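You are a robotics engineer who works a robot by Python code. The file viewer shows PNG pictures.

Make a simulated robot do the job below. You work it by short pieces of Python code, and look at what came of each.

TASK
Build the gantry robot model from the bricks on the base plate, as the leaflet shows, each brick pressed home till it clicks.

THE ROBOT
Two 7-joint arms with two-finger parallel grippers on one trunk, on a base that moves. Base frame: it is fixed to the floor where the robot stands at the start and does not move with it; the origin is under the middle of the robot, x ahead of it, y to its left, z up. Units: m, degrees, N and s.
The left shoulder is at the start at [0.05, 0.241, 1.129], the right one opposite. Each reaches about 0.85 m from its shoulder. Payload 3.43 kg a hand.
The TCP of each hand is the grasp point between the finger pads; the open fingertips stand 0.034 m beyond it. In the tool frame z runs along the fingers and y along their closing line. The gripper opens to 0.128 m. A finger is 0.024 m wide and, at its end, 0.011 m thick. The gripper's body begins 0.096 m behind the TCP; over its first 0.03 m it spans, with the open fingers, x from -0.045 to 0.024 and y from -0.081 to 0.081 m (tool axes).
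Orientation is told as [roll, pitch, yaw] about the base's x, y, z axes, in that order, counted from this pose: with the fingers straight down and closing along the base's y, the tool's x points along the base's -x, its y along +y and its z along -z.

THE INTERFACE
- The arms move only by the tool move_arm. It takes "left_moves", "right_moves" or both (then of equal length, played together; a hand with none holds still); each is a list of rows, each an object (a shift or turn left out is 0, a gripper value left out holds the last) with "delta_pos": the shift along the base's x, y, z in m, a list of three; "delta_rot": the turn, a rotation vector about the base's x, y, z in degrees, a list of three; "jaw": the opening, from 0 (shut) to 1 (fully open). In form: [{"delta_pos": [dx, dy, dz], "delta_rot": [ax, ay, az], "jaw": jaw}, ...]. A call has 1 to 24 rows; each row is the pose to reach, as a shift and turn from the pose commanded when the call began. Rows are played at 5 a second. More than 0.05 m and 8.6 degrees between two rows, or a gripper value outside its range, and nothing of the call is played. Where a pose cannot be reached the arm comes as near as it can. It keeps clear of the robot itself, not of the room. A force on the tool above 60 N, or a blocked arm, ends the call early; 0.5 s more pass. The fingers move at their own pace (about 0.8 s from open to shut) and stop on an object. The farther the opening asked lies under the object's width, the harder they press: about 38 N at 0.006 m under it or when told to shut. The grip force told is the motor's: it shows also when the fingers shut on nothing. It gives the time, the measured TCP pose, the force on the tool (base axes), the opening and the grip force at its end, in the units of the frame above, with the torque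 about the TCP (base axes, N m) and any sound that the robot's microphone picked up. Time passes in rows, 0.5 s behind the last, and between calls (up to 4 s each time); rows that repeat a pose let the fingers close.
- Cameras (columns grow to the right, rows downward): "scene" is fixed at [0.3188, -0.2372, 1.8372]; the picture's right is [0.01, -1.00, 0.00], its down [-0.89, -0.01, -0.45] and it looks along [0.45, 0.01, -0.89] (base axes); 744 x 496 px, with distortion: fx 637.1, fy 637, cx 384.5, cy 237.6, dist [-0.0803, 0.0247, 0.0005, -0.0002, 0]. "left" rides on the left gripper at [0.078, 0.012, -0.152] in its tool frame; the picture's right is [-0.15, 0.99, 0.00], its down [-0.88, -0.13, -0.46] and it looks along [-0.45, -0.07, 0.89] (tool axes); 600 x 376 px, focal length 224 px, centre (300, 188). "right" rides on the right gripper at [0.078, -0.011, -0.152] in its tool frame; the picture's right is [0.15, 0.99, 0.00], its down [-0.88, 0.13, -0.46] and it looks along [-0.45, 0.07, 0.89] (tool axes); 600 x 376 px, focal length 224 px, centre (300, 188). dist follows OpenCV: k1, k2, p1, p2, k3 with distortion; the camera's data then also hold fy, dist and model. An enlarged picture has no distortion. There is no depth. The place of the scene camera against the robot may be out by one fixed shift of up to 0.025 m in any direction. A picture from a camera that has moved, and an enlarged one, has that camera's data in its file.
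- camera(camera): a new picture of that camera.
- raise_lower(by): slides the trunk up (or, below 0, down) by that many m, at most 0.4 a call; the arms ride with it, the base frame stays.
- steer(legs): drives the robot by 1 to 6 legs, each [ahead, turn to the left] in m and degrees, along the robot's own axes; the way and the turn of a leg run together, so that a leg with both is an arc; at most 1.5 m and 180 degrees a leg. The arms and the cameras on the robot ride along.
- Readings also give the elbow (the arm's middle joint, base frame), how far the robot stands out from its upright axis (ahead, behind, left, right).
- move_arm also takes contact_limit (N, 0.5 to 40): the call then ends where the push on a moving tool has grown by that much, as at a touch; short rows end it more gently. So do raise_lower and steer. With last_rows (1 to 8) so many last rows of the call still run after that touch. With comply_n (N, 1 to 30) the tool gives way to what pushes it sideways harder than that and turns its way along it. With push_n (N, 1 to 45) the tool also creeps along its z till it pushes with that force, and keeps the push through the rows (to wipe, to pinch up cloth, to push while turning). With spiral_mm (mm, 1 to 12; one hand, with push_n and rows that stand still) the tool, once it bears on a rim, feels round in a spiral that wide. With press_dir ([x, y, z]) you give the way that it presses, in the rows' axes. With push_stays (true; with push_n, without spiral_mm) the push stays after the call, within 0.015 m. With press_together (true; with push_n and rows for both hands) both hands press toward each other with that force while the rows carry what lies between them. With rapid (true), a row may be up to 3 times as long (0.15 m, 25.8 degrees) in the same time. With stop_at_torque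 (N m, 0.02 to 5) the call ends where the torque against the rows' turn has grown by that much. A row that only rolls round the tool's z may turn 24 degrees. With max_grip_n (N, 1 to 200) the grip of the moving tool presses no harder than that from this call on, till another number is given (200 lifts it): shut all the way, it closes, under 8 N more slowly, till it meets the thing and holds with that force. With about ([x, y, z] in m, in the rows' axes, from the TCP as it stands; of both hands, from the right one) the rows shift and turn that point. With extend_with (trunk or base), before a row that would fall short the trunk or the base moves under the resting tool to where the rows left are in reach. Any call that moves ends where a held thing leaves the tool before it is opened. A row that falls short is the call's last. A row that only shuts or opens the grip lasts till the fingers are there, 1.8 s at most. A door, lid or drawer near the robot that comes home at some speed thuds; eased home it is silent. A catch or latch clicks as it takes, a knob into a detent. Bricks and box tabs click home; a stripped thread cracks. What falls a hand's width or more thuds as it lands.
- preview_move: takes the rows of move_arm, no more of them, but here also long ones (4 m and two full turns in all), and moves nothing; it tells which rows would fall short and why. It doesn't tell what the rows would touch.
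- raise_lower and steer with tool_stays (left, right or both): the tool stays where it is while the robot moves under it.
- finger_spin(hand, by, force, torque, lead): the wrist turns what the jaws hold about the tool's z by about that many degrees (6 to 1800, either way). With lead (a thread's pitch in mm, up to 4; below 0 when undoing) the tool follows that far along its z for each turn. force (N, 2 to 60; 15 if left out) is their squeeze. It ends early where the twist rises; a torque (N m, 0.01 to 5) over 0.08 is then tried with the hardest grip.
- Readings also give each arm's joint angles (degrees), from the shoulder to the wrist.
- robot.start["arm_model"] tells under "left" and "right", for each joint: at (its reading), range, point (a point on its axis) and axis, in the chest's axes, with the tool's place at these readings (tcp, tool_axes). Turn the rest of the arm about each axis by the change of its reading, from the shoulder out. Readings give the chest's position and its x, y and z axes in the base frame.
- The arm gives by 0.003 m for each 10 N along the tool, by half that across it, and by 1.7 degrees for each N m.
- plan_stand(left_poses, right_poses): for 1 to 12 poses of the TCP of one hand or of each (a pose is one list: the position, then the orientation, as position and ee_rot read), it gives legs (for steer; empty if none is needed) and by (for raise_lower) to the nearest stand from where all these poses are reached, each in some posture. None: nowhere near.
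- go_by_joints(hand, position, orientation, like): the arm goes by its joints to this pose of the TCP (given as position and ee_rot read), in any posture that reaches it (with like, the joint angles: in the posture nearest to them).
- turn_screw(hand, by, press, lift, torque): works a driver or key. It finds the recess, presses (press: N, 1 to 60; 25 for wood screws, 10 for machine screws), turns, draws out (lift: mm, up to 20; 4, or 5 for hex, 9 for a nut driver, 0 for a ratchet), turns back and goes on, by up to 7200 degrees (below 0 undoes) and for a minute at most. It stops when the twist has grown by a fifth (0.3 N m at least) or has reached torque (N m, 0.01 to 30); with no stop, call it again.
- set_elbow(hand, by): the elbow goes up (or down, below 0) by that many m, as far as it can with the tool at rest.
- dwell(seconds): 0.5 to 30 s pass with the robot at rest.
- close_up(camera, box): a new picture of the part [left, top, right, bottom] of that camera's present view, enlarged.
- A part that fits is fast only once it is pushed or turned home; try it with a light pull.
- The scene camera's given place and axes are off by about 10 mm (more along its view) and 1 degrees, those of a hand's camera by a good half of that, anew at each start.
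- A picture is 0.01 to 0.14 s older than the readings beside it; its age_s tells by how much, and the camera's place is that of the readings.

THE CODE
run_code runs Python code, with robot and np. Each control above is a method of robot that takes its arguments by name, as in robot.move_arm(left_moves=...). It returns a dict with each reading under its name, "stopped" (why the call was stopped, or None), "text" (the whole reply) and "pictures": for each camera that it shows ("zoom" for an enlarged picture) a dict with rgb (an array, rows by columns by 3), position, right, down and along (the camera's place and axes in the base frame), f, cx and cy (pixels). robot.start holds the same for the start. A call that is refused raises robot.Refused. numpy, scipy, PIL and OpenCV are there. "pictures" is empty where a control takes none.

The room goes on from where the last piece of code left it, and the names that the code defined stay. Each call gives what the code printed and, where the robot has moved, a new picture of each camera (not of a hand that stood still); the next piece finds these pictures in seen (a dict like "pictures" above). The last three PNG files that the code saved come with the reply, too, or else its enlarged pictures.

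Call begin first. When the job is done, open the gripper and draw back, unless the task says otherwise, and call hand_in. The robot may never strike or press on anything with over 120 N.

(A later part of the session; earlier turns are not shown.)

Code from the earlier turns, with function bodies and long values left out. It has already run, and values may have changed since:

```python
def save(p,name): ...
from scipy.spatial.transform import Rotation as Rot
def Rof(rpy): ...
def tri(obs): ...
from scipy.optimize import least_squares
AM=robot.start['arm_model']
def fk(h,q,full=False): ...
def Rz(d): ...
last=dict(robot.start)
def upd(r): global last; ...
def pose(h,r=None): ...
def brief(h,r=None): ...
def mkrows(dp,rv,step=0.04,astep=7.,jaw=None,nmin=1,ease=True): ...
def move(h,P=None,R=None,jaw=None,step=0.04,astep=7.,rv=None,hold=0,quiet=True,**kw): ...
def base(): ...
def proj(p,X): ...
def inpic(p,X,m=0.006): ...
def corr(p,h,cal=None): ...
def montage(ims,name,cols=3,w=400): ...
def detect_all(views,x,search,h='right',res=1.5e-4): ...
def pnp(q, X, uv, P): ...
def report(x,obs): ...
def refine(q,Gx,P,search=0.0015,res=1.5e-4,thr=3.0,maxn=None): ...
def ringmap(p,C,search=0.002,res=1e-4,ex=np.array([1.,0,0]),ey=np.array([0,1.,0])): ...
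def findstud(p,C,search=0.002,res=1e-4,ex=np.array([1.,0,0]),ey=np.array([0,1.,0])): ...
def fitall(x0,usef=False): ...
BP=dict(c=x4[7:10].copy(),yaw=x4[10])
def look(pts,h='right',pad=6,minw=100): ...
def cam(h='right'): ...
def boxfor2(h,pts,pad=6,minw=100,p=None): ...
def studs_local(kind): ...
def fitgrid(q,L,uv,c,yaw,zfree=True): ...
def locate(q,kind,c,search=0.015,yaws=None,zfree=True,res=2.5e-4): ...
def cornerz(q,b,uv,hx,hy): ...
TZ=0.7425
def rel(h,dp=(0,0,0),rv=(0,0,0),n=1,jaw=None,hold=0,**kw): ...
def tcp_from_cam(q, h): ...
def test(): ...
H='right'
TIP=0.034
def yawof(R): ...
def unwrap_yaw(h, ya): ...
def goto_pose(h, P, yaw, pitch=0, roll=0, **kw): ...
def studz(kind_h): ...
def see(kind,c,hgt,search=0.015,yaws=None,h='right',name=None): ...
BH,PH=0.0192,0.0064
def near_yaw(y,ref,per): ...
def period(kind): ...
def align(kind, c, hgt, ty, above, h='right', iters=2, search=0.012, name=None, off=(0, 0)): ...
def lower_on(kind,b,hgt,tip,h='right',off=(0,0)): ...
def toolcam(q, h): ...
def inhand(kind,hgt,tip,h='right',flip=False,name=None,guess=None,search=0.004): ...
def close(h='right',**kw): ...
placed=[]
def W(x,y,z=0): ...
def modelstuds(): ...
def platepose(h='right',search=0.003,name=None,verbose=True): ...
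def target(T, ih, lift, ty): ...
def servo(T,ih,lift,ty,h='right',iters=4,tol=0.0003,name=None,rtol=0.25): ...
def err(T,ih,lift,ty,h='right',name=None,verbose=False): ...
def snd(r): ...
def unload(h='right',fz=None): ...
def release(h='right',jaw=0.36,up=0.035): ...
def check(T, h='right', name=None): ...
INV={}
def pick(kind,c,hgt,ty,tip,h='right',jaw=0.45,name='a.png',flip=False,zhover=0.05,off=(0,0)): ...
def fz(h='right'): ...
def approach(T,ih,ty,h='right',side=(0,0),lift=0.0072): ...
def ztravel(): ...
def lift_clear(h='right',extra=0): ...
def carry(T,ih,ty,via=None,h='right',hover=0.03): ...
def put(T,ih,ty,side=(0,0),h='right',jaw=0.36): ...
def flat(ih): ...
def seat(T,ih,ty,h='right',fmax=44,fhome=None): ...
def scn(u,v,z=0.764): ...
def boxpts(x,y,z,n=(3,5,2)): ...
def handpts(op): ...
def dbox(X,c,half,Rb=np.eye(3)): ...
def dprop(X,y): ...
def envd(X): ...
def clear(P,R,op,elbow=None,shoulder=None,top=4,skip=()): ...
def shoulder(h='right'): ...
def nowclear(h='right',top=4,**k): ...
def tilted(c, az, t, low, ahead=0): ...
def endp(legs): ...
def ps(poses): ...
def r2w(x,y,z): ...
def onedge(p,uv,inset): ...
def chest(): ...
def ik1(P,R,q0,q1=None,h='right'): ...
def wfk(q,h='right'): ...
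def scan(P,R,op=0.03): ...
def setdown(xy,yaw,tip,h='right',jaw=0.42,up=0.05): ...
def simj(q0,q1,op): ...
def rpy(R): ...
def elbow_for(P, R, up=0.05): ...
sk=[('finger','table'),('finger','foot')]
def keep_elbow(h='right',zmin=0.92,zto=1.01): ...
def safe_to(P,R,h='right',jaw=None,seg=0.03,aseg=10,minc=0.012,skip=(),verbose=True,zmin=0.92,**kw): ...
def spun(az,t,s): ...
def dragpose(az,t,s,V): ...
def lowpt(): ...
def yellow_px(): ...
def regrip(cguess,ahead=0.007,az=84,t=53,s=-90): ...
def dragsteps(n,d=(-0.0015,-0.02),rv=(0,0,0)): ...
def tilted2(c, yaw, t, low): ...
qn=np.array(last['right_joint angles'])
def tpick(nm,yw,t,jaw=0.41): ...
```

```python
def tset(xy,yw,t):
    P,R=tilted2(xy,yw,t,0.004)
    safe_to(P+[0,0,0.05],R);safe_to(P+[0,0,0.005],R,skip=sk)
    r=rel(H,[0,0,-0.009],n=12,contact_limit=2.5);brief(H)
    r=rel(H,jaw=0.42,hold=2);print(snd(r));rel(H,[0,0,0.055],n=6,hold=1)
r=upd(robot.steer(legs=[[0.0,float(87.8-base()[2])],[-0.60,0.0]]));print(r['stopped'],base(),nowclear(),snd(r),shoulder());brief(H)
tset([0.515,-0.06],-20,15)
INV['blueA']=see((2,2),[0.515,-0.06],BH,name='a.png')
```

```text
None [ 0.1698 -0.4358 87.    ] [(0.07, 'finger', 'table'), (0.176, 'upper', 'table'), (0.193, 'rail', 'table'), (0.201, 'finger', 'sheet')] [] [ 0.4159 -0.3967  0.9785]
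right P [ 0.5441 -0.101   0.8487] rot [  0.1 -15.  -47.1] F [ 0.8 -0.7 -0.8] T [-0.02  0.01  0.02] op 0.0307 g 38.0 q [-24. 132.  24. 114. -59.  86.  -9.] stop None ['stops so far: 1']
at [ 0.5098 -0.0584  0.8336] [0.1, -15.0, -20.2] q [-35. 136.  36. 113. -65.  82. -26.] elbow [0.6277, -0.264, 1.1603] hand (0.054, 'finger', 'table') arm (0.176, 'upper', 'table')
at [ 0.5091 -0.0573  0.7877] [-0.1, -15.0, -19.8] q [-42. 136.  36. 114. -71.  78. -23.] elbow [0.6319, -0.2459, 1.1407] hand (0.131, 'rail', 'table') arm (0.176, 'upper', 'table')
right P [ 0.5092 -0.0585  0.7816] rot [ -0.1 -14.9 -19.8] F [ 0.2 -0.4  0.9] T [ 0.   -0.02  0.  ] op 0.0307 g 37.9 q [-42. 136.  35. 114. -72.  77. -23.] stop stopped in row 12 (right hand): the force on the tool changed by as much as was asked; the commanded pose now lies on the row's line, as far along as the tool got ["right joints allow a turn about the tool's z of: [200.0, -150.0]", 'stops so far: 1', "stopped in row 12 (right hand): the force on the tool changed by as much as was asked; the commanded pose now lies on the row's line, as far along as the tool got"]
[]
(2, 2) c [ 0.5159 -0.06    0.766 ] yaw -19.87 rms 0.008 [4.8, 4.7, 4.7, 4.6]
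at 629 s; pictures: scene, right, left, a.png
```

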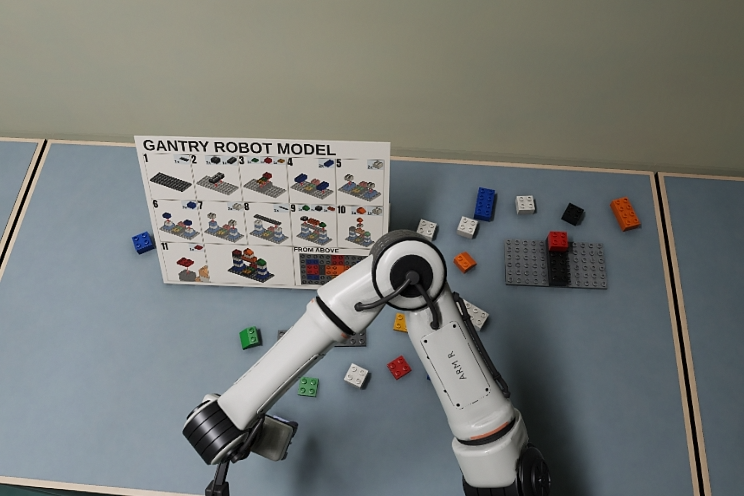

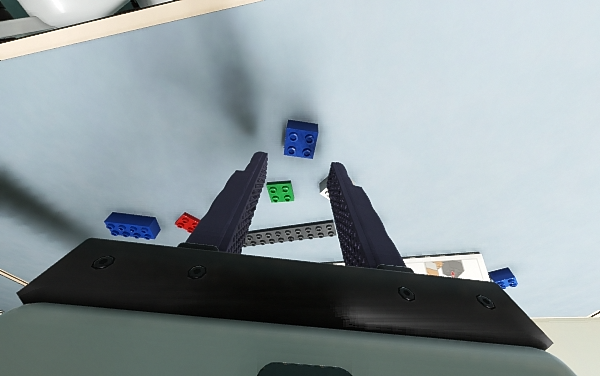

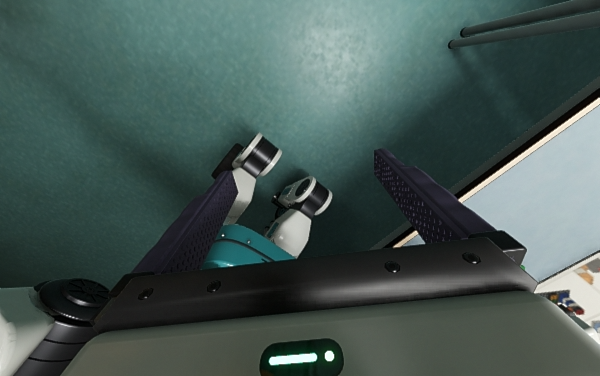

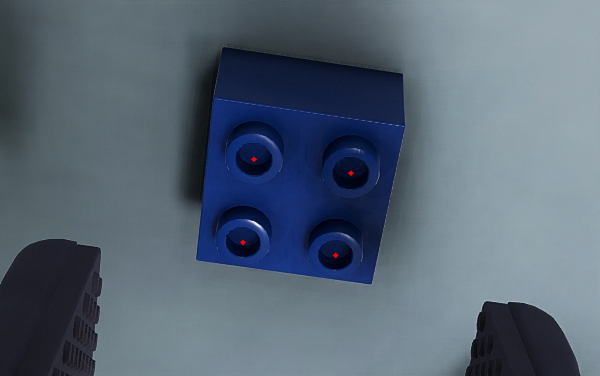

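```python
safe_to([0.60,-0.15,0.88],[0,0,-5])
r=upd(robot.steer(legs=[[0.0,float(88-base()[2])],[0.59,0.0]]));print(r['stopped'],base(),nowclear(),snd(r),shoulder())
def elbow_up(h='right',j1=30):
    P,R=pose(h);qn=np.array(last[h+'_joint angles']);q0=qn.copy();q0[2]-=j1-q0[0];q0[0]=j1;q0[1]=115
    q,e=ik1(P,R,q0,j1);w=simj(qn,q,last[h+'_opening']);print(np.round(qn),'->',np.round(q),e,w)
    assert e<0.05 and w[0][0][0]>0.04
    upd(robot.go_by_joints(hand=h,position=[float(a) for a in P],orientation=rpy(R),like=[float(a) for a in q]));brief(h)
elbow_up()
safe_to([0.76,0.36,0.86],[0,-10,-45],jaw=0.41)
tpick('blueB',-62.7,18)
```

```text
at [ 0.6001 -0.1481  0.8805] [0.1, -0.1, -4.7] q [ -4.  92.  31. 120. -74. 112. -54.] elbow [0.7281, -0.3971, 0.9973] hand (0.06, 'finger', 'table') arm (0.161, 'elbow', 'sheet')
None [ 0.1935  0.1601 87.5   ] [(0.081, 'elbow', 'sheet'), (0.083, 'upper', 'sheet'), (0.098, 'fore', 'sheet'), (0.104, 'finger', 'table')] [] [0.4364 0.199  0.9784]
[ -4.  92.  30. 120. -74. 112. -54.] -> [ 31.  88.  -2. 121. -76. 115. -54.] 0.6977694906875025 (((0.072, 'elbow', 'sheet'), array([0.621, 0.447, 0.878])), array([0.619, 0.447, 0.878]), array([0.622, 0.45 , 0.879]))
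Traceback (most recent call last):
  File "code99", line 9, in <module>
    elbow_up()
    ~~~~~~~~^^
  File "code99", line 7, in elbow_up
    assert e<0.05 and w[0][0][0]>0.04
           ^^^^^^^^^^^^^^^^^^^^^^^^^^
AssertionError
at 639 s; pictures: scene, right, left
```

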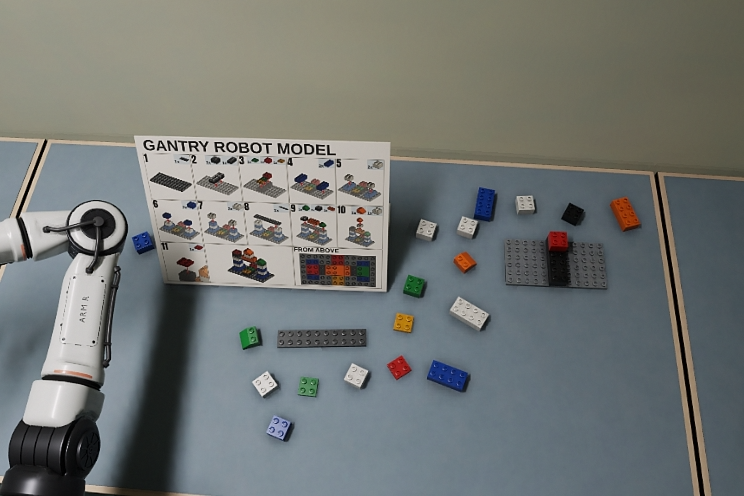

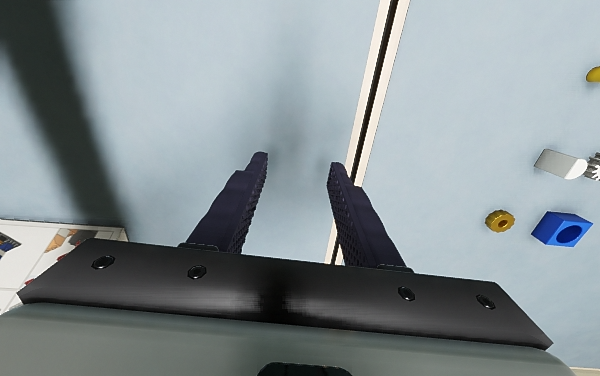

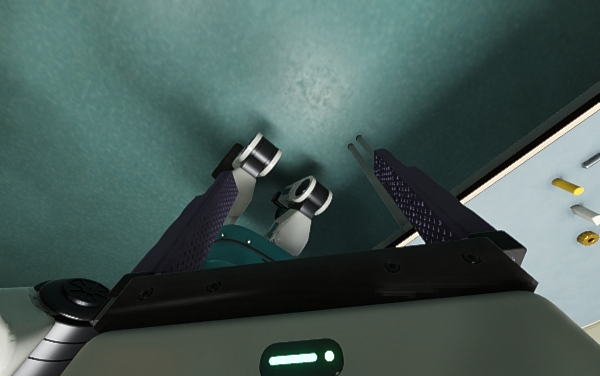

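```python
def ike(P,R,q0,ez,h='right'):
    ch,hd=chest();Rc=Rz(hd);Pl=Rc.T@(np.array(P)-ch);Rl=Rc.T@R;lo,hi=np.array(AM[h]['range']).T
    def f(q):
        p,r,pts=fk(h,q,True);return np.r_[(p-Pl)*100,Rot.from_matrix(r@Rl.T).as_rotvec()*30,(q-q0)*1e-4,(pts[3][2]+ch[2]-ez)*10]
    r=least_squares(f,np.clip(q0,lo+.5,hi-.5),bounds=(lo,hi),max_nfev=80)
    return r.x,np.linalg.norm(r.fun[:6])
def by_joints(P,R,q0,ez,h='right'):
    qn=np.array(last[h+'_joint angles']);q,e=ike(P,R,np.array(q0,float),ez);w=simj(qn,q,last[h+'_opening']);print(np.round(qn),'->',np.round(q),round(e,3),w)
    assert e<0.05 and w[0][0][0]>0.04
    upd(robot.go_by_joints(hand=h,position=[float(a) for a in P],orientation=rpy(R),like=[float(a) for a in q]));brief(h)
by_joints([0.66,0.42,0.87],Rof([0,0,-5]),[45,120,-35,122,-66,90,-70],1.09)
safe_to([0.76,0.36,0.86],[0,-10,-45],jaw=0.41)
tpick('blueB',-62.7,18)
```

```text
[ -4.  92.  30. 120. -74. 112. -54.] -> [ 37. 116. -25. 120. -66.  91. -71.] 0.0 (((0.082, 'elbow', 'sheet'), array([0.619, 0.45 , 0.879])), array([0.617, 0.42 , 0.87 ]), array([0.66 , 0.452, 0.879]))
right P [0.6602 0.4201 0.8703] rot [ 0.   0.1 -4.6] F [-0.5 -0.3  1.8] T [0.   0.03 0.01] op 0.0534 g 0.1 q [ 38. 116. -26. 120. -66.  91. -71.] stop None ['stops so far: 1']
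at [0.7625 0.3613 0.8604] [0.2, -9.5, -44.9] q [ 37. 127. -41. 113. -70.  87. -50.] elbow [0.6878, 0.0939, 1.1298] hand (0.082, 'finger', 'table') arm (0.164, 'elbow', 'sheet')
at [0.854  0.2882 0.8331] [-0.1, -18.0, -62.9] q [ 35. 129. -55. 101. -75.  85. -49.] elbow [0.686, 0.0973, 1.1349] hand (0.054, 'finger', 'table') arm (0.133, 'fore', 'sheet')
at [0.8557 0.2462 0.8113] [0.4, -18.0, -62.6] q [ 39. 133. -65. 105. -76.  78. -51.] elbow [0.6725, 0.0731, 1.1398] hand (0.031, 'finger', 'sheet') arm (0.107, 'fore', 'sheet')
(2, 2) c [0.8569 0.2401 0.7665] yaw 27.23 rms 0.019 [5.0, 4.7, 5.3, 4.7]
[-0.0005  0.002  -0.0282] [(0.03, 'finger', 'sheet'), (0.033, 'finger', 'table'), (0.041, 'rail', 'sheet'), (0.042, 'finger', 'foot')]
right P [0.854  0.2496 0.7821] rot [  0.4 -18.  -62.6] F [-0.8  0.   1. ] T [-0.05  0.01 -0.03] op 0.0306 g 38.1 q [ 38. 131. -68. 106. -78.  75. -49.] stop None ["right joints allow a turn about the tool's z of: [240.0, -120.0]", 'stops so far: 1']
at [0.8242 0.3172 0.8444] [0.0, -18.0, -62.9] q [ 32. 127. -47. 104. -74.  89. -42.] elbow [0.6912, 0.1073, 1.1361] hand (0.035, 'finger', 'table') arm (0.133, 'fore', 'sheet')
right P [0.8242 0.3172 0.8444] rot [  0.  -18.  -62.9] F [-0.5  1.3  0.6] T [-0.02  0.01 -0.02] op 0.0306 g 38.1 q [ 32. 127. -47. 104. -74.  89. -42.] stop None ["right joints allow a turn about the tool's z of: [230.0, -130.0]", 'stops so far: 1']
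at 665 s; pictures: scene, right, a.png
```

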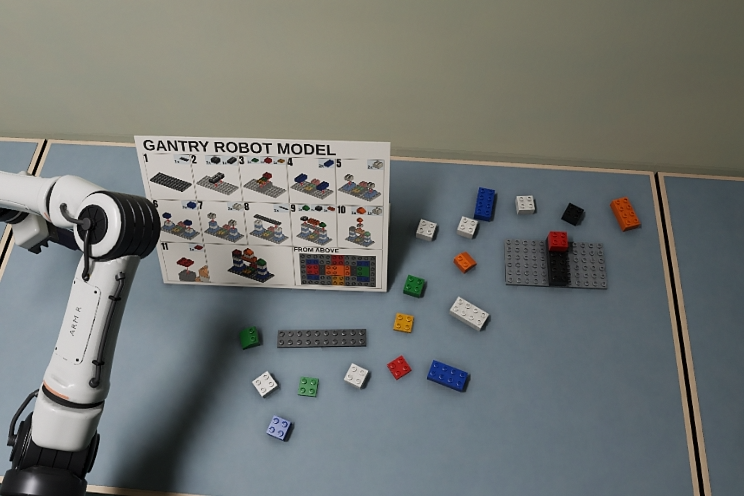

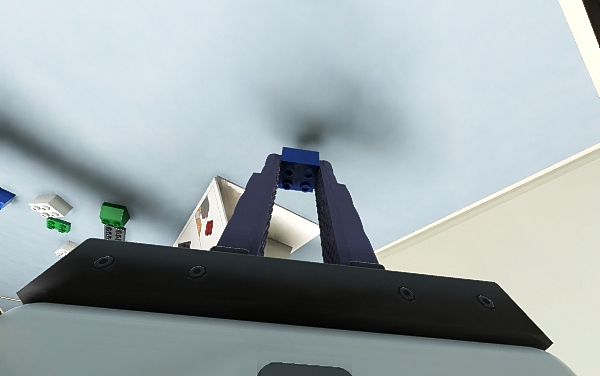

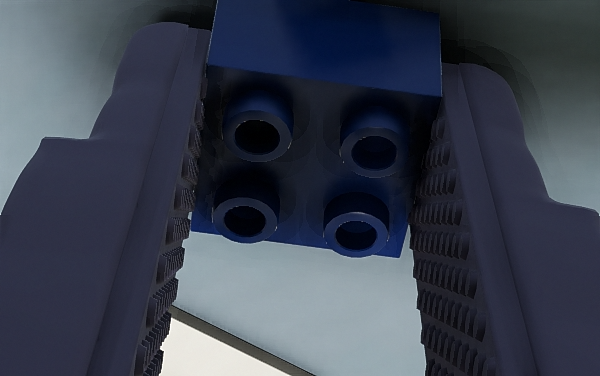

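```python
safe_to([0.64,0.42,0.85],[0,-18,-40])
r=upd(robot.steer(legs=[[-0.60,0.0]]));print(r['stopped'],base(),nowclear(),snd(r),shoulder());brief(H)
tset([0.52,-0.152],-30,18)
INV['blueB']=see((2,2),[0.52,-0.152],BH,name='a.png')
```

```text
at [0.6388 0.418  0.8506] [0.3, -18.3, -40.5] q [  4. 120.   0. 125. -70.  94. -21.] elbow [0.7068, 0.2013, 1.1347] hand (0.066, 'finger', 'table') arm (0.175, 'elbow', 'sheet')
None [ 0.1705 -0.4463 88.4   ] [(0.07, 'finger', 'table'), (0.137, 'finger', 'sheet'), (0.141, 'finger', 'foot'), (0.142, 'finger', 'prop')] [] [ 0.4148 -0.4018  0.9786]
right P [ 0.6148 -0.1799  0.8488] rot [  0.3 -18.2 -39.3] F [ 0.3 -0.5  1.1] T [ 0.02 -0.01  0.02] op 0.0306 g 38.4 q [  4. 120.   0. 125. -70.  94. -21.] stop None ['stops so far: 1']
at [ 0.5133 -0.1473  0.8329] [0.0, -18.1, -29.8] q [-21. 134.  24. 128. -62.  81. -13.] elbow [0.6314, -0.3128, 1.1818] hand (0.054, 'finger', 'table') arm (0.178, 'upper', 'table')
at [ 0.5131 -0.1468  0.7879] [0.4, -17.9, -29.9] q [-29. 132.  24. 130. -70.  77.  -8.] elbow [0.642, -0.2903, 1.1597] hand (0.129, 'rail', 'table') arm (0.178, 'upper', 'table')
right P [ 0.5132 -0.1462  0.7823] rot [  0.4 -17.9 -29.9] F [-0.1  0.   0. ] T [0.   0.   0.02] op 0.0306 g 37.9 q [-30. 132.  24. 130. -70.  76.  -7.] stop stopped in row 9 (right hand): the force on the tool changed by as much as was asked; the commanded pose now lies on the row's line, as far along as the tool got ["right joints allow a turn about the tool's z of: [180.0, -170.0]", 'stops so far: 1', "stopped in row 9 (right hand): the force on the tool changed by as much as was asked; the commanded pose now lies on the row's line, as far along as the tool got"]
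[]
(2, 2) c [ 0.5206 -0.1506  0.7665] yaw -30.01 rms 0.01 [4.7, 4.5, 4.8, 4.4]
at 689 s; pictures: scene, right, left, a.png
```

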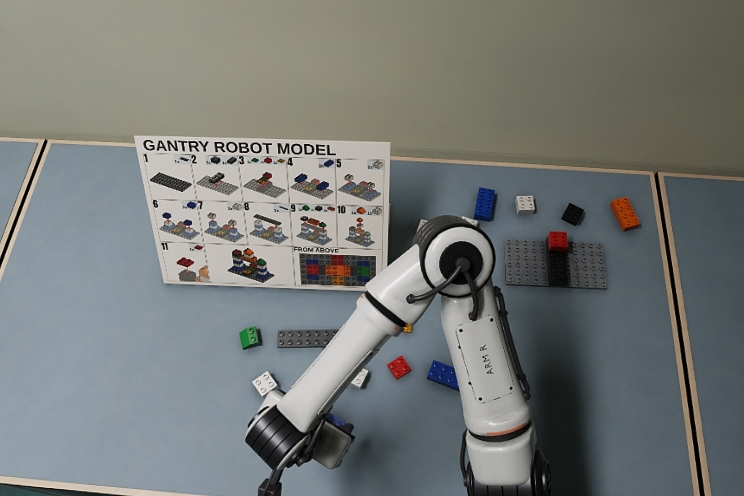

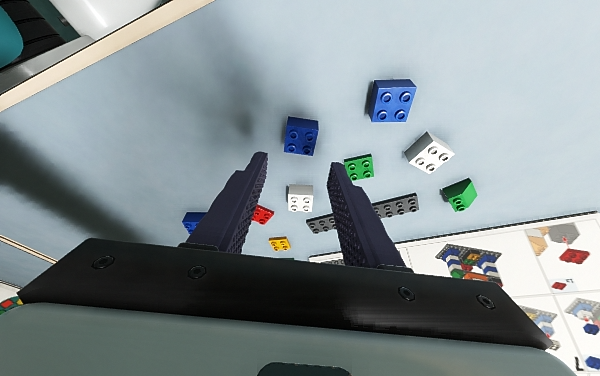

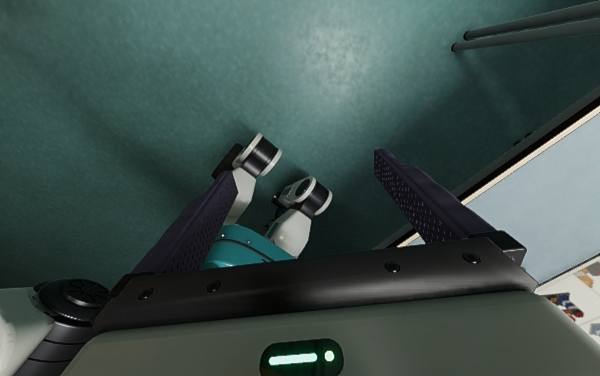

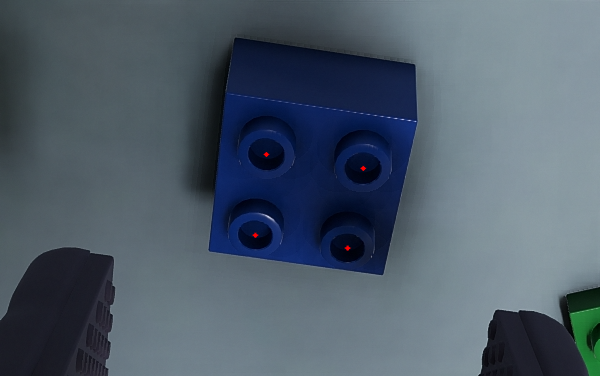

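```python
safe_to([0.53,-0.12,0.86],[0,0,-10])
r=upd(robot.steer(legs=[[0.0,float(64-base()[2])]]));print(r['stopped'],base(),snd(r))
r=upd(robot.raise_lower(by=0.10));print(r['stopped'],last['chest position'],snd(r),shoulder());brief(H)
r=move('left',P=r2w(0.36,0.22,1.08),R=[0,-10,base()[2]-140],quiet=False)
```

```text
at [ 0.5299 -0.1178  0.8609] [-0.1, 0.0, -10.1] q [-12. 113.  25. 123. -65.  88. -42.] elbow [0.701, -0.3647, 1.0998] hand (0.058, 'finger', 'table') arm (0.178, 'upper', 'table')
None [ 0.1768 -0.4464 64.4   ] []
None [0.1729, -0.4439, 1.0809] [] [ 0.4117 -0.5035  1.0809]
right P [ 0.6317 -0.2934  0.9592] rot [ -0.1   0.  -34.4] F [ 0.6 -1.6 -0.6] T [-0.01  0.05  0.01] op 0.0536 g 0.1 q [-12. 113.  24. 123. -65.  88. -42.] stop None ['stops so far: 1']
left P [ 0.1347 -0.0265  1.079 ] rot [  0.  -10.1 -75.5] F [ 0.2 -0.1  0. ] T [0.04 0.02 0.  ] op 0.128 g 0.1 q [ 141.   48. -112.  103.  -44.  100.   93.] stop None ["left joints allow a turn about the tool's z of: [270.0, -90.0]", 'stops so far: 1']
at 698 s; pictures: scene, right, left
```

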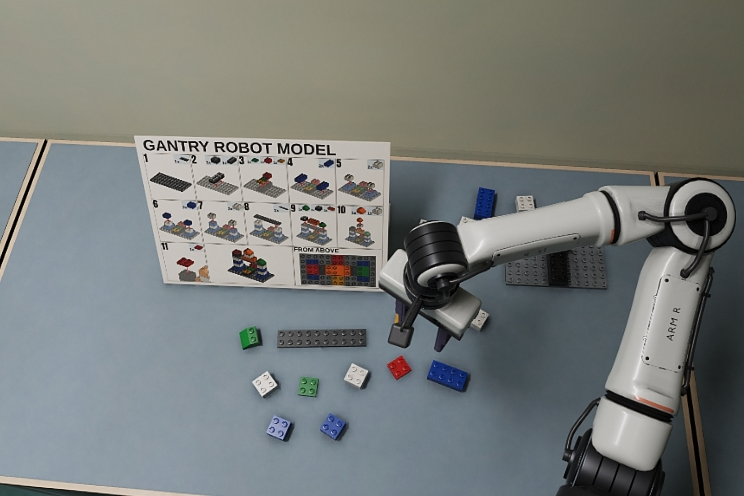

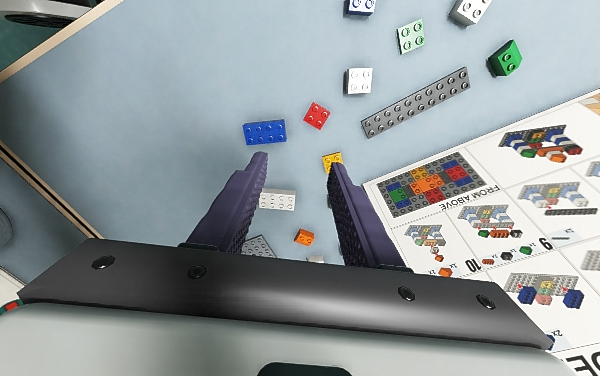

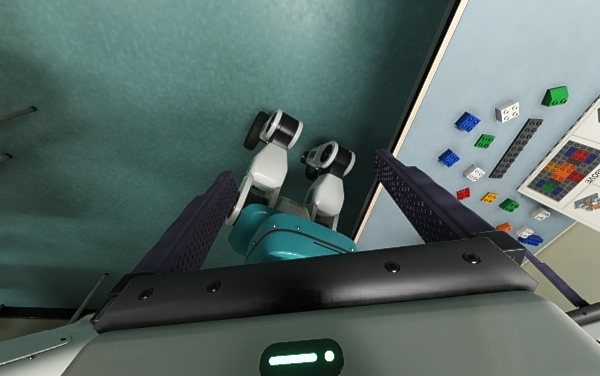

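```python
def travel(xy,yaw,z=None,jaw=None,h='right'):
    lift_clear(h);P0,Rc=pose(h);z=max(P0[2],0.84) if z is None else z
    y0=unwrap_yaw(h,yawof(Rc));y1=unwrap_yaw(h,yaw);n=int(np.ceil(abs(y1-y0)/120+1e-6))
    for k in range(1,n+1):
        Pk=P0+(np.r_[xy[0],xy[1],z]-P0)*k/n;safe_to(Pk,[0,0,y0+(y1-y0)*k/n],jaw=jaw,seg=0.06,aseg=20,verbose=(k==n))
def fetch(nm,kind,hgt,ty,tip,flip=False,jaw=0.45):
    c=INV[nm]['c'];travel(c,ty,z=max(ztravel(),0.84),jaw=jaw)
    ih=pick(kind,c,hgt,ty,tip,zhover=0.045,flip=flip,jaw=jaw);return flat(ih)
def deliver(T,ih,ty,side=(0,0),hover=0.028,jaw=0.36):
    Pt,Rt=target(T,ih,hover,ty);z=max(ztravel(),Pt[2],0.84)
    lift_clear(extra=z-max(ztravel(),0.84));travel(Pt,yawof(Rt),z)
    if z-Pt[2]>0.004:
        P,R,q=platepose();d=Pt-P;rv=Rot.from_matrix(Rt@R.T).as_rotvec(degrees=True)
        rows=mkrows(d,rv,0.012,3,nmin=2);r=upd(robot.move_arm(right_moves=rows+rows[-1:],contact_limit=5));assert not r['stopped']
    return put(T,ih,ty,side,jaw=jaw)
ih=fetch('gplate',(2,2),PH,-4.6,0.0012)
T=dict(name='gplate',kind=(2,2),x=0,y=0,th=0,lev=BH,h=PH)
print(deliver(T,ih,0,side=(-0.002,0)))
```

```text
at [ 0.5885 -0.1026  0.8624] [0.0, 0.3, -4.5] q [-55. 147.  42.  95. -60.  64. -69.] elbow [0.6543, -0.3667, 1.2198] hand (0.084, 'finger', 'table') arm (0.278, 'upper', 'table')
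right P [ 0.5899 -0.1034  0.8211] rot [-0.1 -0.4 -4.5] F [-0.5  0.3  0.5] T [ 0.01 -0.02  0.01] op 0.0573 g 0.0 q [-60. 147.  42.  96. -65.  60. -66.] stop None ["right joints allow a turn about the tool's z of: [230.0, -110.0]", 'stops so far: 1']
(2, 2) c [ 0.5893 -0.1023  0.7534] yaw -4.64 rms 0.008 [5.3, 5.2, 4.8, 4.6]
  dp [  0.4   0.4 -26.8] rv [ 0.18  0.33 -0.19]
(2, 2) c [ 0.5887 -0.1019  0.7531] yaw -4.65 rms 0.012 [5.4, 5.3, 4.6, 4.8]
  down [ -1.5  -0.6 -17.6]
right P [ 0.5893 -0.1022  0.7783] rot [-0.1  0.2 -4.9] F [-0.7 -1.2  0.3] T [-0.02 -0.02 -0.01] op 0.0573 g 0.0 q [-66. 147.  43.  94. -69.  57. -64.] stop None ["right joints allow a turn about the tool's z of: [230.0, -100.0]", 'stops so far: 1']
(2, 2) c [ 0.5901 -0.1021  0.7534] yaw -4.66 rms 0.01 [5.5, 5.3, 4.8, 4.7]
  tips over table mm 1.71 centre off [ 0.8 -0.2]
right P [ 0.5893 -0.1022  0.7783] rot [-0.1  0.2 -4.9] F [-0.1  0.5 -0.1] T [-0.03  0.02 -0.02] op 0.0305 g 37.7 q [-66. 147.  43.  94. -69.  57. -64.] stop None ["right joints allow a turn about the tool's z of: [230.0, -100.0]", 'stops so far: 1']
right P [ 0.5889 -0.1044  0.8289] rot [-0.1  0.2 -4.9] F [ 0.1 -0.2  0.4] T [ 0.    0.   -0.01] op 0.0306 g 37.7 q [-60. 146.  44.  96. -65.  62. -66.] stop None ["right joints allow a turn about the tool's z of: [240.0, -110.0]", 'stops so far: 1']
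in hand mm [  1.14   0.1  -24.6 ] rot [ 0.61 -0.82 -0.12] rms 0.016 n 4
flat fit mm [  0.91   0.08 -24.06] -0.21 rms 0.037
at [ 0.8347 -0.5551  0.8613] [-0.1, 0.2, -1.4] q [ -48.   58.   75.   98. -109.  115. -139.] elbow [0.6139, -0.718, 0.9779] hand (0.035, 'finger', 'model') arm (0.173, 'elbow', 'table')
  plate: n 60 rms 0.025 tcp [ 0.8364 -0.5563  0.8621] vs reading mm [-0.1  0.1 -0.8] rot [ 0.    0.02 -0.01]
  plate: n 57 rms 0.025 tcp [ 0.8375 -0.5556  0.8316] vs reading mm [ 0.5 -0.2 -0.5] rot [ 0.06  0.04 -0.15]
  err mm [ -0.32   0.21 -21.5 ] rot [-0.23 -0.26 -0.26]
  err mm [  2.25  -0.79 -21.41] rot [-0.04  0.26  0.26]
  err mm [ 1.16  0.14 -0.68] rot [ 0.32 -0.13 -0.14]
  err mm [1.06 0.23 0.5 ] rot [ 0.29 -0.12 -0.1 ]
  err mm [0.11 0.33 0.47] rot [ 0.3  -0.11 -0.09]
F [0.3, 0.2, -0.25]    err mm [ 0.74  0.11 -6.13] rot [ 0.29 -0.11 -0.11]
F [0.26, -0.8, -0.2]    err mm [-0.33 -0.96 -5.04] rot [ 0.28 -0.11 -0.12]
F [0.14, -0.25, 0.16]    err mm [ 0.42  0.63 -4.18] rot [ 0.29 -0.12 -0.09]
F [0.78, 0.66, 1.19]    err mm [-0.    0.02 -3.58] rot [ 0.27 -0.04 -0.06]
F [-0.24, -1.34, 7.22]    err mm [-0.01 -0.   -3.05] rot [ 0.42  0.01 -0.05]
F [-2.7, -1.09, 9.01]    err mm [-0.05 -0.01 -1.66] rot [ 0.37 -0.17 -0.07]
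F [-0.35, -1.59, 13.39]  ['heard: click']  err mm [-0.05 -0.   -0.13] rot [ 0.37 -0.12 -0.06]
F [-1.11, -3.16, 18.73]    err mm [-0.05 -0.01 -0.12] rot [ 0.37 -0.1  -0.06]
F [-0.95, -4.61, 25.09]    err mm [-0.06 -0.02 -0.1 ] rot [ 0.38 -0.05 -0.06]
sounds ['heard: click'] z left mm 0.1
  unloaded F [-0.08, 0.4, 0.08]
right P [ 0.8373 -0.5549  0.8366] rot [-0.4  0.  -1. ] F [0.3 0.6 0.7] T [ 0.01  0.05 -0.02] op 0.0459 g 0.2 q [ -48.   57.   72.   99. -110.  111. -139.] stop None ["right joints allow a turn about the tool's z of: [310.0, -30.0]", 'stops so far: 1']
  plate: n 60 rms 0.036 tcp [ 0.8373 -0.5551  0.837 ] vs reading mm [ 0.5 -0.7 -1. ] rot [ 0.03 -0.03 -0.08]
  check gplate n 4 offset mm [0.09 0.05] => too high by 0.26 mm; spread [0.04 0.05]
True
at 751 s; pictures: scene, right, a.png, b.png
```

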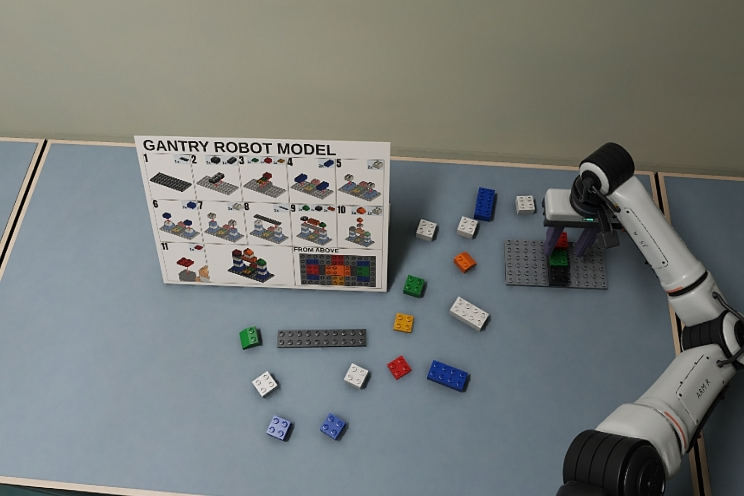

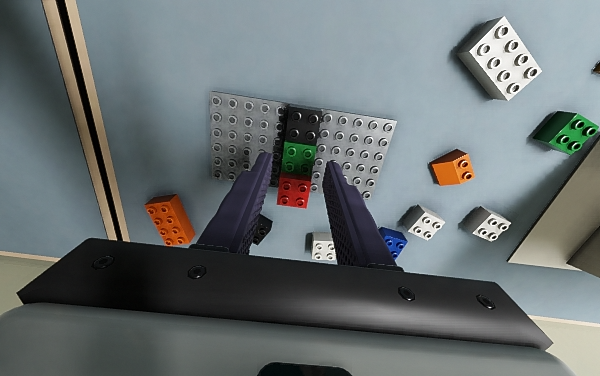

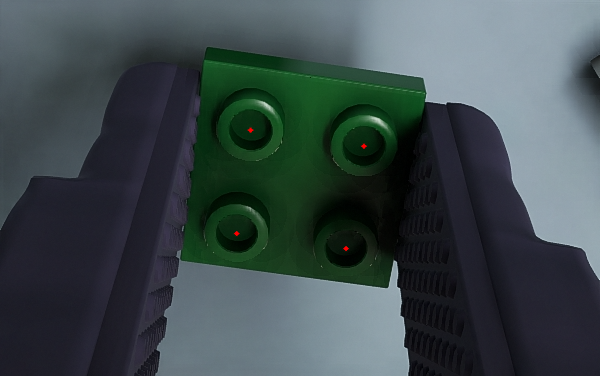

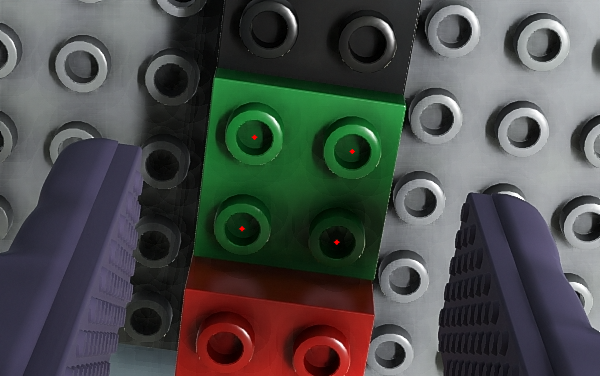

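```python
ih=fetch('yplate',(2,2),PH,-9.9,0.0012)
T=dict(name='yplate',kind=(2,2),x=-0.032,y=0,th=0,lev=BH,h=PH)
print(deliver(T,ih,0,side=(-0.002,0)))
```

```text
at [ 0.7112 -0.2667  0.8618] [-0.3, -0.3, -9.9] q [-46. 104.  44. 110. -82.  84. -76.] elbow [0.714, -0.5665, 1.1276] hand (0.039, 'finger', 'model') arm (0.171, 'fore', 'sheet')
right P [ 0.712  -0.2698  0.8223] rot [ 0.1 -0.2 -9.9] F [ 0.5  0.  -0.4] T [ 0.02 -0.01 -0.02] op 0.0579 g 0.0 q [-49. 105.  39. 111. -85.  76. -76.] stop None ["right joints allow a turn about the tool's z of: [250.0, -90.0]", 'stops so far: 1']
(2, 2) c [ 0.7112 -0.2666  0.7539] yaw -9.95 rms 0.008 [5.0, 5.1, 4.6, 4.7]
  dp [  0.2   2.1 -26.2] rv [-0.05  0.26  0.03]
(2, 2) c [ 0.7113 -0.2666  0.7537] yaw -9.96 rms 0.006 [5.0, 5.0, 4.8, 4.9]
  down [ -0.5   1.1 -16.8]
right P [ 0.7122 -0.2678  0.7792] rot [ 0.2  0.3 -9.9] F [ 0.4  0.3 -0.4] T [-0.01 -0.05 -0.01] op 0.0579 g 0.0 q [-50. 110.  29. 109. -84.  65. -76.] stop None ["right joints allow a turn about the tool's z of: [250.0, -90.0]", 'stops so far: 1']
(2, 2) c [ 0.712  -0.2676  0.7525] yaw -9.91 rms 0.006 [5.0, 5.0, 4.7, 4.9]
  tips over table mm 2.58 centre off [0.5 0.3]
right P [ 0.7121 -0.2678  0.7792] rot [ 0.2  0.3 -9.9] F [-0.3  0.   0.1] T [ 0.01  0.01 -0.01] op 0.0308 g 38.0 q [-50. 110.  29. 109. -84.  65. -76.] stop None ["right joints allow a turn about the tool's z of: [250.0, -90.0]", 'stops so far: 1']
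right P [ 0.7112 -0.2662  0.8287] rot [ 0.3  0.3 -9.9] F [ 0.9 -0.1  0.8] T [0.01 0.02 0.01] op 0.0308 g 38.3 q [-41. 108.  30. 110. -81.  74. -77.] stop None ["right joints allow a turn about the tool's z of: [250.0, -90.0]", 'stops so far: 1']
in hand mm [  0.7   -0.04 -25.03] rot [ 1.43 -1.25 -0.05] rms 0.019 n 4
flat fit mm [  0.38  -0.07 -24.31] -0.28 rms 0.066
at [ 0.8056 -0.5531  0.8619] [0.1, 0.2, -1.3] q [ -50.   55.   77.  106. -107.  116. -134.] elbow [0.5976, -0.7296, 0.9747] hand (0.048, 'finger', 'model') arm (0.17, 'elbow', 'table')
  plate: n 45 rms 0.027 tcp [ 0.806  -0.5531  0.8614] vs reading mm [ 0.5 -0.6 -0.1] rot [-0.01  0.02 -0.03]
  plate: n 44 rms 0.037 tcp [ 0.8061 -0.5551  0.8309] vs reading mm [-0.5  0.3  0.7] rot [ 0.04  0.01 -0.12]
  err mm [ -0.4    0.58 -20.49] rot [-0.22 -0.19 -0.15]
  err mm [  1.66  -0.41 -20.47] rot [-0.2  -0.17 -0.18]
  err mm [ 2.14 -0.52  0.11] rot [-0.22  0.32 -0.16]
  err mm [0.63 0.49 0.84] rot [ 0.26  0.31 -0.15]
  err mm [-0.44 -0.45 -0.13] rot [ 0.25  0.33 -0.14]
  err mm [ 0.63 -0.52 -0.22] rot [ 0.27  0.34 -0.16]
  err mm [ 0.05  0.29 -0.01] rot [ 0.27  0.33 -0.15]
F [0.19, -0.23, 0.34]    err mm [ 0.17  0.36 -5.13] rot [ 0.27  0.3  -0.14]
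F [-0.05, -0.2, -0.22]    err mm [ 0.25  0.27 -4.13] rot [ 0.27  0.35 -0.17]
F [-0.51, -0.04, 1.97]    err mm [ 0.22  0.29 -3.93] rot [ 0.27  0.33 -0.13]
F [-0.4, -0.44, 4.19]    err mm [ 0.2   0.25 -3.55] rot [ 0.31  0.34 -0.09]
F [-0.17, -1.44, 9.48]    err mm [ 0.18  0.23 -3.02] rot [ 0.38  0.42 -0.09]
F [-0.38, -1.77, 11.76]    err mm [ 0.18  0.2  -0.73] rot [ 0.41  0.37 -0.08]
F [-0.57, -2.35, 17.47]    err mm [ 0.18  0.2  -0.61] rot [ 0.48  0.3  -0.09]
F [-1.25, -2.52, 21.39]  ['heard: click']  err mm [ 0.14  0.16 -0.15] rot [ 0.47  0.38 -0.08]
F [-2.6, -4.17, 27.59]    err mm [0.08 0.13 0.09] rot [ 0.43  0.59 -0.09]
sounds ['heard: click'] z left mm -0.09
  unloaded F [-0.29, -0.02, 2.12]
right P [ 0.8056 -0.5539  0.8369] rot [-0.2 -0.7 -1. ] F [ 0.3 -0.3  0.5] T [-0.02  0.03  0.03] op 0.0455 g 0.1 q [ -51.   53.   74.  107. -108.  111. -135.] stop None ["right joints allow a turn about the tool's z of: [300.0, -30.0]", 'stops so far: 1']
  plate: n 49 rms 0.04 tcp [ 0.8057 -0.5545  0.8372] vs reading mm [ 0.3 -2.7  0.4] rot [-0.01 -0.07 -0.01]
  check yplate n 4 offset mm [0.03 0.02] => too high by 0.08 mm; spread [0.03 0.07]
True
at 803 s; pictures: scene, right, a.png, b.png
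```

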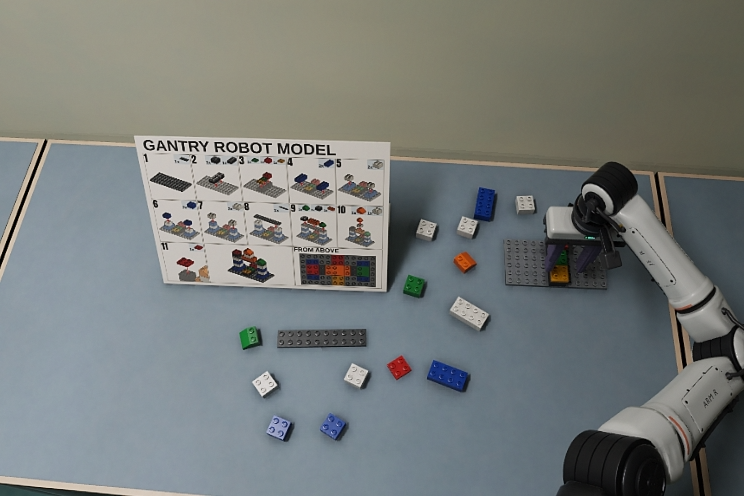

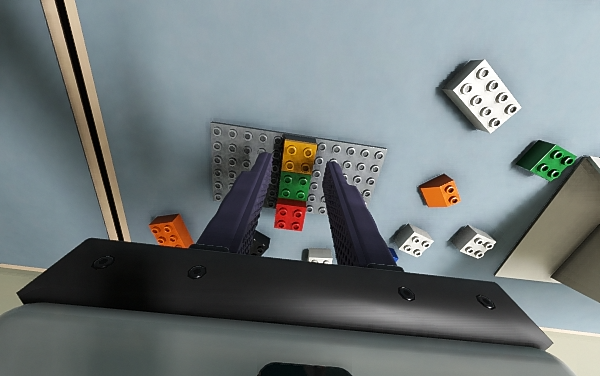

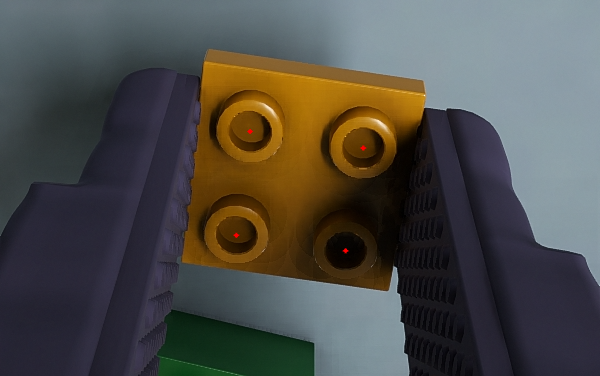

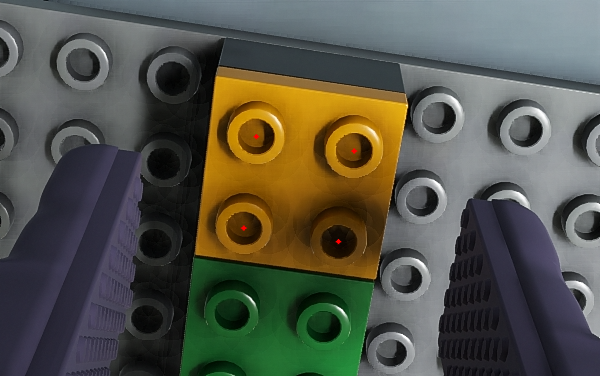

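```python
def obs_studs(names):
    P,R,q=platepose(verbose=False);out={}
    for T in placed:
        if T['name'] not in names: continue
        c=W(T['x'],T['y'],T['lev']+T['h']);X=c+studs_local(T['kind'])@Rz(T['th']+BP['yaw']).T
        q0=corr(robot.close_up(camera=H,box=boxfor2(H,X,pad=12,p=dict(q,f=223.5,cx=300,cy=188,rgb=np.zeros((376,600,3)))))['pictures']['zoom'],H)
        for k in('position','right','down','along'): q0[k]=q[k]
        for k,x in enumerate(X):
            if not inpic(q0,x): continue
            Y,s=findstud(q0,x,0.002,1e-4)
            if s>3: out[(T['name'],k)]=(q0,proj(q0,Y),x)
    return out
def survey(names,poses):
    O=[]
    for i,(P,yw) in enumerate(poses):
        travel(P,yw,P[2],jaw=1.0);upd(robot.dwell(seconds=0.5));O.append(obs_studs(names))
        save(look([W(0,0.05,0.0),W(0,-0.05,0.0),W(0.05,0,0.04),W(-0.05,0,0.04)]+[W(T['x'],T['y'],T['lev']+T['h']) for T in placed],pad=10),'abc'[i]+'.png')
    for nm in names:
        D=[tri([(o[k][0],*o[k][1]) for o in O if k in o])[0]-O[0][k][2] for k in O[0] if k[0]==nm and sum(k in o for o in O)>=2]
        if D: D=np.array(D)*1000;print(nm,'dz mm',np.round(D[:,2],2),'dxy',np.round(D[:,:2].mean(0),2))
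survey(['red22','gplate','yplate'],[([0.87,-0.43,0.86],-10),([0.87,-0.68,0.86],-10)])
```

```text
at [ 0.8684 -0.4298  0.8598] [-0.2, -0.1, -10.3] q [ -45.   79.   56.   89.  -98.  101. -116.] elbow [0.6751, -0.656, 1.0446] hand (0.035, 'finger', 'model') arm (0.163, 'fore', 'wall')
at [ 0.87   -0.678   0.8605] [0.0, 0.0, -10.1] q [ -54.   55.   88.   81. -116.  113. -154.] elbow [0.5951, -0.7368, 0.9883] hand (0.034, 'finger', 'model') arm (0.151, 'fore', 'wall')
red22 dz mm [0.14 0.16] dxy [-0.03 -0.12]
gplate dz mm [0.14 0.1  0.09 0.07] dxy [0.03 0.04]
yplate dz mm [0.05 0.03 0.08 0.04] dxy [-0.01  0.01]
at 816 s; pictures: scene, right, a.png, b.png
```

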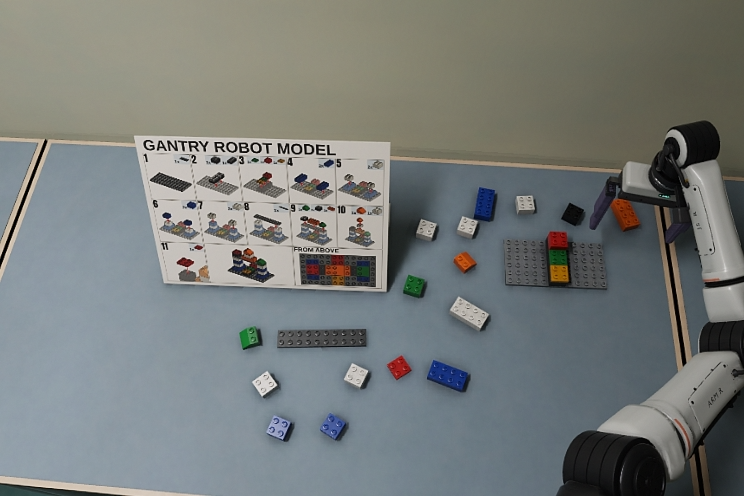

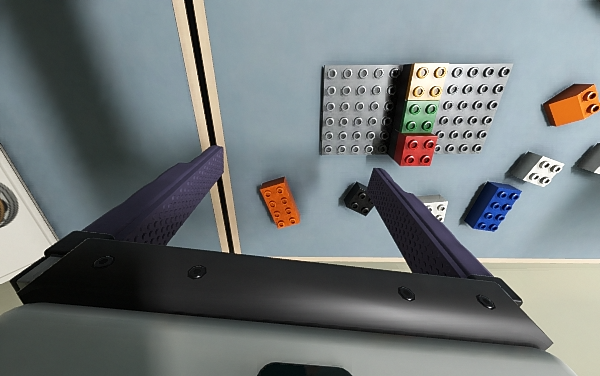

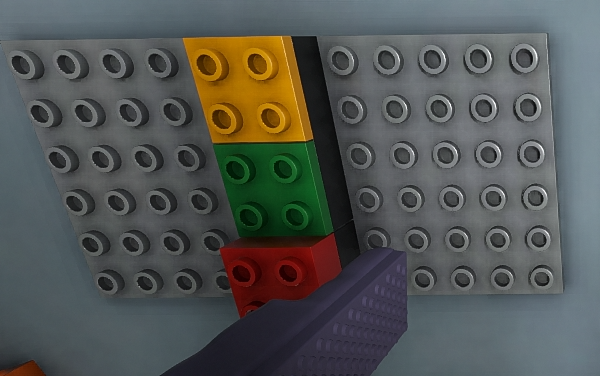

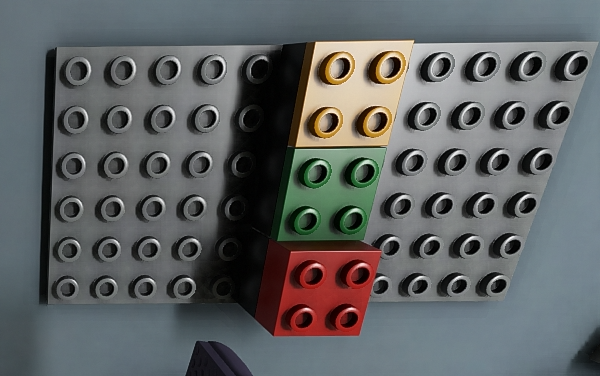

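```python
ih=fetch('blue24a',(4,2),BH,-10.9,0.007,jaw=0.42)
T=dict(name='blueR',kind=(4,2),x=0,y=-0.064,th=0,lev=0,h=BH)
print(deliver(T,ih,0,hover=0.04,jaw=0.33))
```

```text
at [ 0.9623 -0.4229  0.8627] [-0.1, -0.1, -11.0] q [ -53.   98.   48.   57.  -83.   88. -132.] elbow [0.7079, -0.5886, 1.1036] hand (0.035, 'finger', 'model') arm (0.069, 'fore', 'wall')
right P [ 0.9618 -0.4222  0.8217] rot [ -0.1  -0.1 -11.1] F [-0.3  0.5 -0.1] T [-0.03 -0.01  0.07] op 0.0543 g 0.1 q [ -52.  100.   36.   57.  -76.   80. -133.] stop None ["right joints allow a turn about the tool's z of: [310.0, -40.0]", 'stops so far: 1']
(4, 2) c [ 0.9616 -0.4246  0.7659] yaw -10.78 rms 0.015 [5.0, 4.8, 4.9, 4.9, 4.8, 4.7, 4.4, 4.0]
  dp [  0.1  -1.3 -13.4] rv [0.13 0.17 0.19]
(4, 2) c [ 0.9622 -0.4248  0.7663] yaw -10.82 rms 0.018 [5.0, 5.0, 4.8, 4.9, 4.8, 4.9, 4.5, 4.2]
  down [  0.4  -0.2 -23.2]
right P [ 0.963  -0.4239  0.7849] rot [ -0.1  -0.1 -10.6] F [0.3 1.  0.1] T [-0.02 -0.04  0.02] op 0.0543 g 0.0 q [ -55.  103.   26.   55.  -66.   71. -136.] stop None ["right joints allow a turn about the tool's z of: [340.0, -30.0]", 'stops so far: 1']
(4, 2) c [ 0.9623 -0.423   0.7663] yaw -10.87 rms 0.015 [5.2, 5.0, 5.0, 5.0, 4.9, 4.9, 4.6, 4.4]
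  tips over table mm 7.75 centre off [-1.  -0.4]
right P [ 0.9628 -0.424   0.7849] rot [ -0.1  -0.1 -10.5] F [-0.4 -0.7  0.3] T [0.01 0.03 0.01] op 0.0305 g 38.6 q [ -54.  103.   26.   55.  -66.   71. -136.] stop None ["right joints allow a turn about the tool's z of: [340.0, -30.0]", 'stops so far: 1']
right P [ 0.9621 -0.4252  0.8341] rot [ -0.1   0.  -10.6] F [0.8 0.1 0.1] T [-0.03 -0.02  0.02] op 0.0305 g 38.3 q [ -42.  101.   24.   57.  -73.   80. -134.] stop None ["right joints allow a turn about the tool's z of: [350.0, -30.0]", 'stops so far: 1']
in hand mm [ -0.6    0.05 -18.11] rot [ 0.35 -0.15 -0.22] rms 0.019 n 8
flat fit mm [ -0.67   0.04 -17.93] -0.23 rms 0.025
at [ 0.8386 -0.6167  0.8591] [0.0, 0.3, -1.2] q [ -52.   54.   83.   95. -111.  115. -149.] elbow [0.589, -0.7338, 0.9754] hand (0.035, 'finger', 'model') arm (0.097, 'fore', 'wall')
  plate: n 51 rms 0.031 tcp [ 0.8381 -0.618   0.8589] vs reading mm [-0.4 -0.7  1.5] rot [-0.09 -0.13 -0.05]
  plate: n 48 rms 0.032 tcp [ 0.837  -0.6202  0.8309] vs reading mm [ 0.6 -0.9 -0.8] rot [ 0.   -0.11 -0.13]
  err mm [ -0.09   0.66 -33.27] rot [-0.43  0.2  -0.04]
  err mm [-0.72 -1.05 -0.38] rot [ 0.1   0.22 -0.09]
  err mm [ 0.07  0.24 -0.25] rot [ 0.1   0.22 -0.06]
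F [-0.13, -0.21, -0.39]    err mm [ 0.1   0.45 -5.23] rot [ 0.11  0.2  -0.06]
F [0.25, 0.36, -0.11]    err mm [ 0.07  0.48 -4.17] rot [ 0.09  0.21 -0.06]
F [0.14, 0.0, 1.81]    err mm [ 0.04  0.09 -3.8 ] rot [0.12 0.24 0.05]
F [-0.03, -2.86, 6.94]    err mm [ 0.07  0.08 -3.51] rot [ 0.44 -0.1   0.11]
F [-0.45, -3.46, 13.1]    err mm [ 0.05  0.04 -3.3 ] rot [ 0.5  -0.02  0.1 ]
F [-1.26, -4.47, 18.83]    err mm [ 0.04  0.06 -3.06] rot [0.61 0.01 0.1 ]
F [-1.47, -2.78, 19.1]  ['heard: click']  err mm [ 0.05  0.06 -0.32] rot [0.48 0.02 0.09]
F [-1.77, -5.41, 25.89]    err mm [ 0.05  0.06 -0.21] rot [0.4  0.06 0.09]
F [-2.29, -7.84, 31.78]    err mm [ 0.05  0.05 -0.25] rot [0.44 0.08 0.1 ]
F [-2.8, -8.38, 38.22]    err mm [ 0.02  0.07 -0.16] rot [0.59 0.13 0.12]
sounds ['heard: click'] z left mm 0.16
  unloaded F [-0.53, 0.02, 3.35]
right P [ 0.8373 -0.6178  0.8253] rot [-0.4  0.  -1.2] F [ 0.5  0.6 -0.5] T [ 0.03 -0.01  0.  ] op 0.0425 g 0.1 q [ -53.   51.   78.   96. -112.  109. -149.] stop None ["right joints allow a turn about the tool's z of: [320.0, -20.0]", 'stops so far: 1']
  plate: n 56 rms 0.041 tcp [ 0.8367 -0.619   0.8247] vs reading mm [-0.8 -1.3  0.5] rot [-0.   -0.   -0.23]
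  check blueR n 8 offset mm [-0.01  0.08] => too high by -0.02 mm; spread [0.02 0.03]
True
at 863 s; pictures: scene, right, a.png, b.png
```

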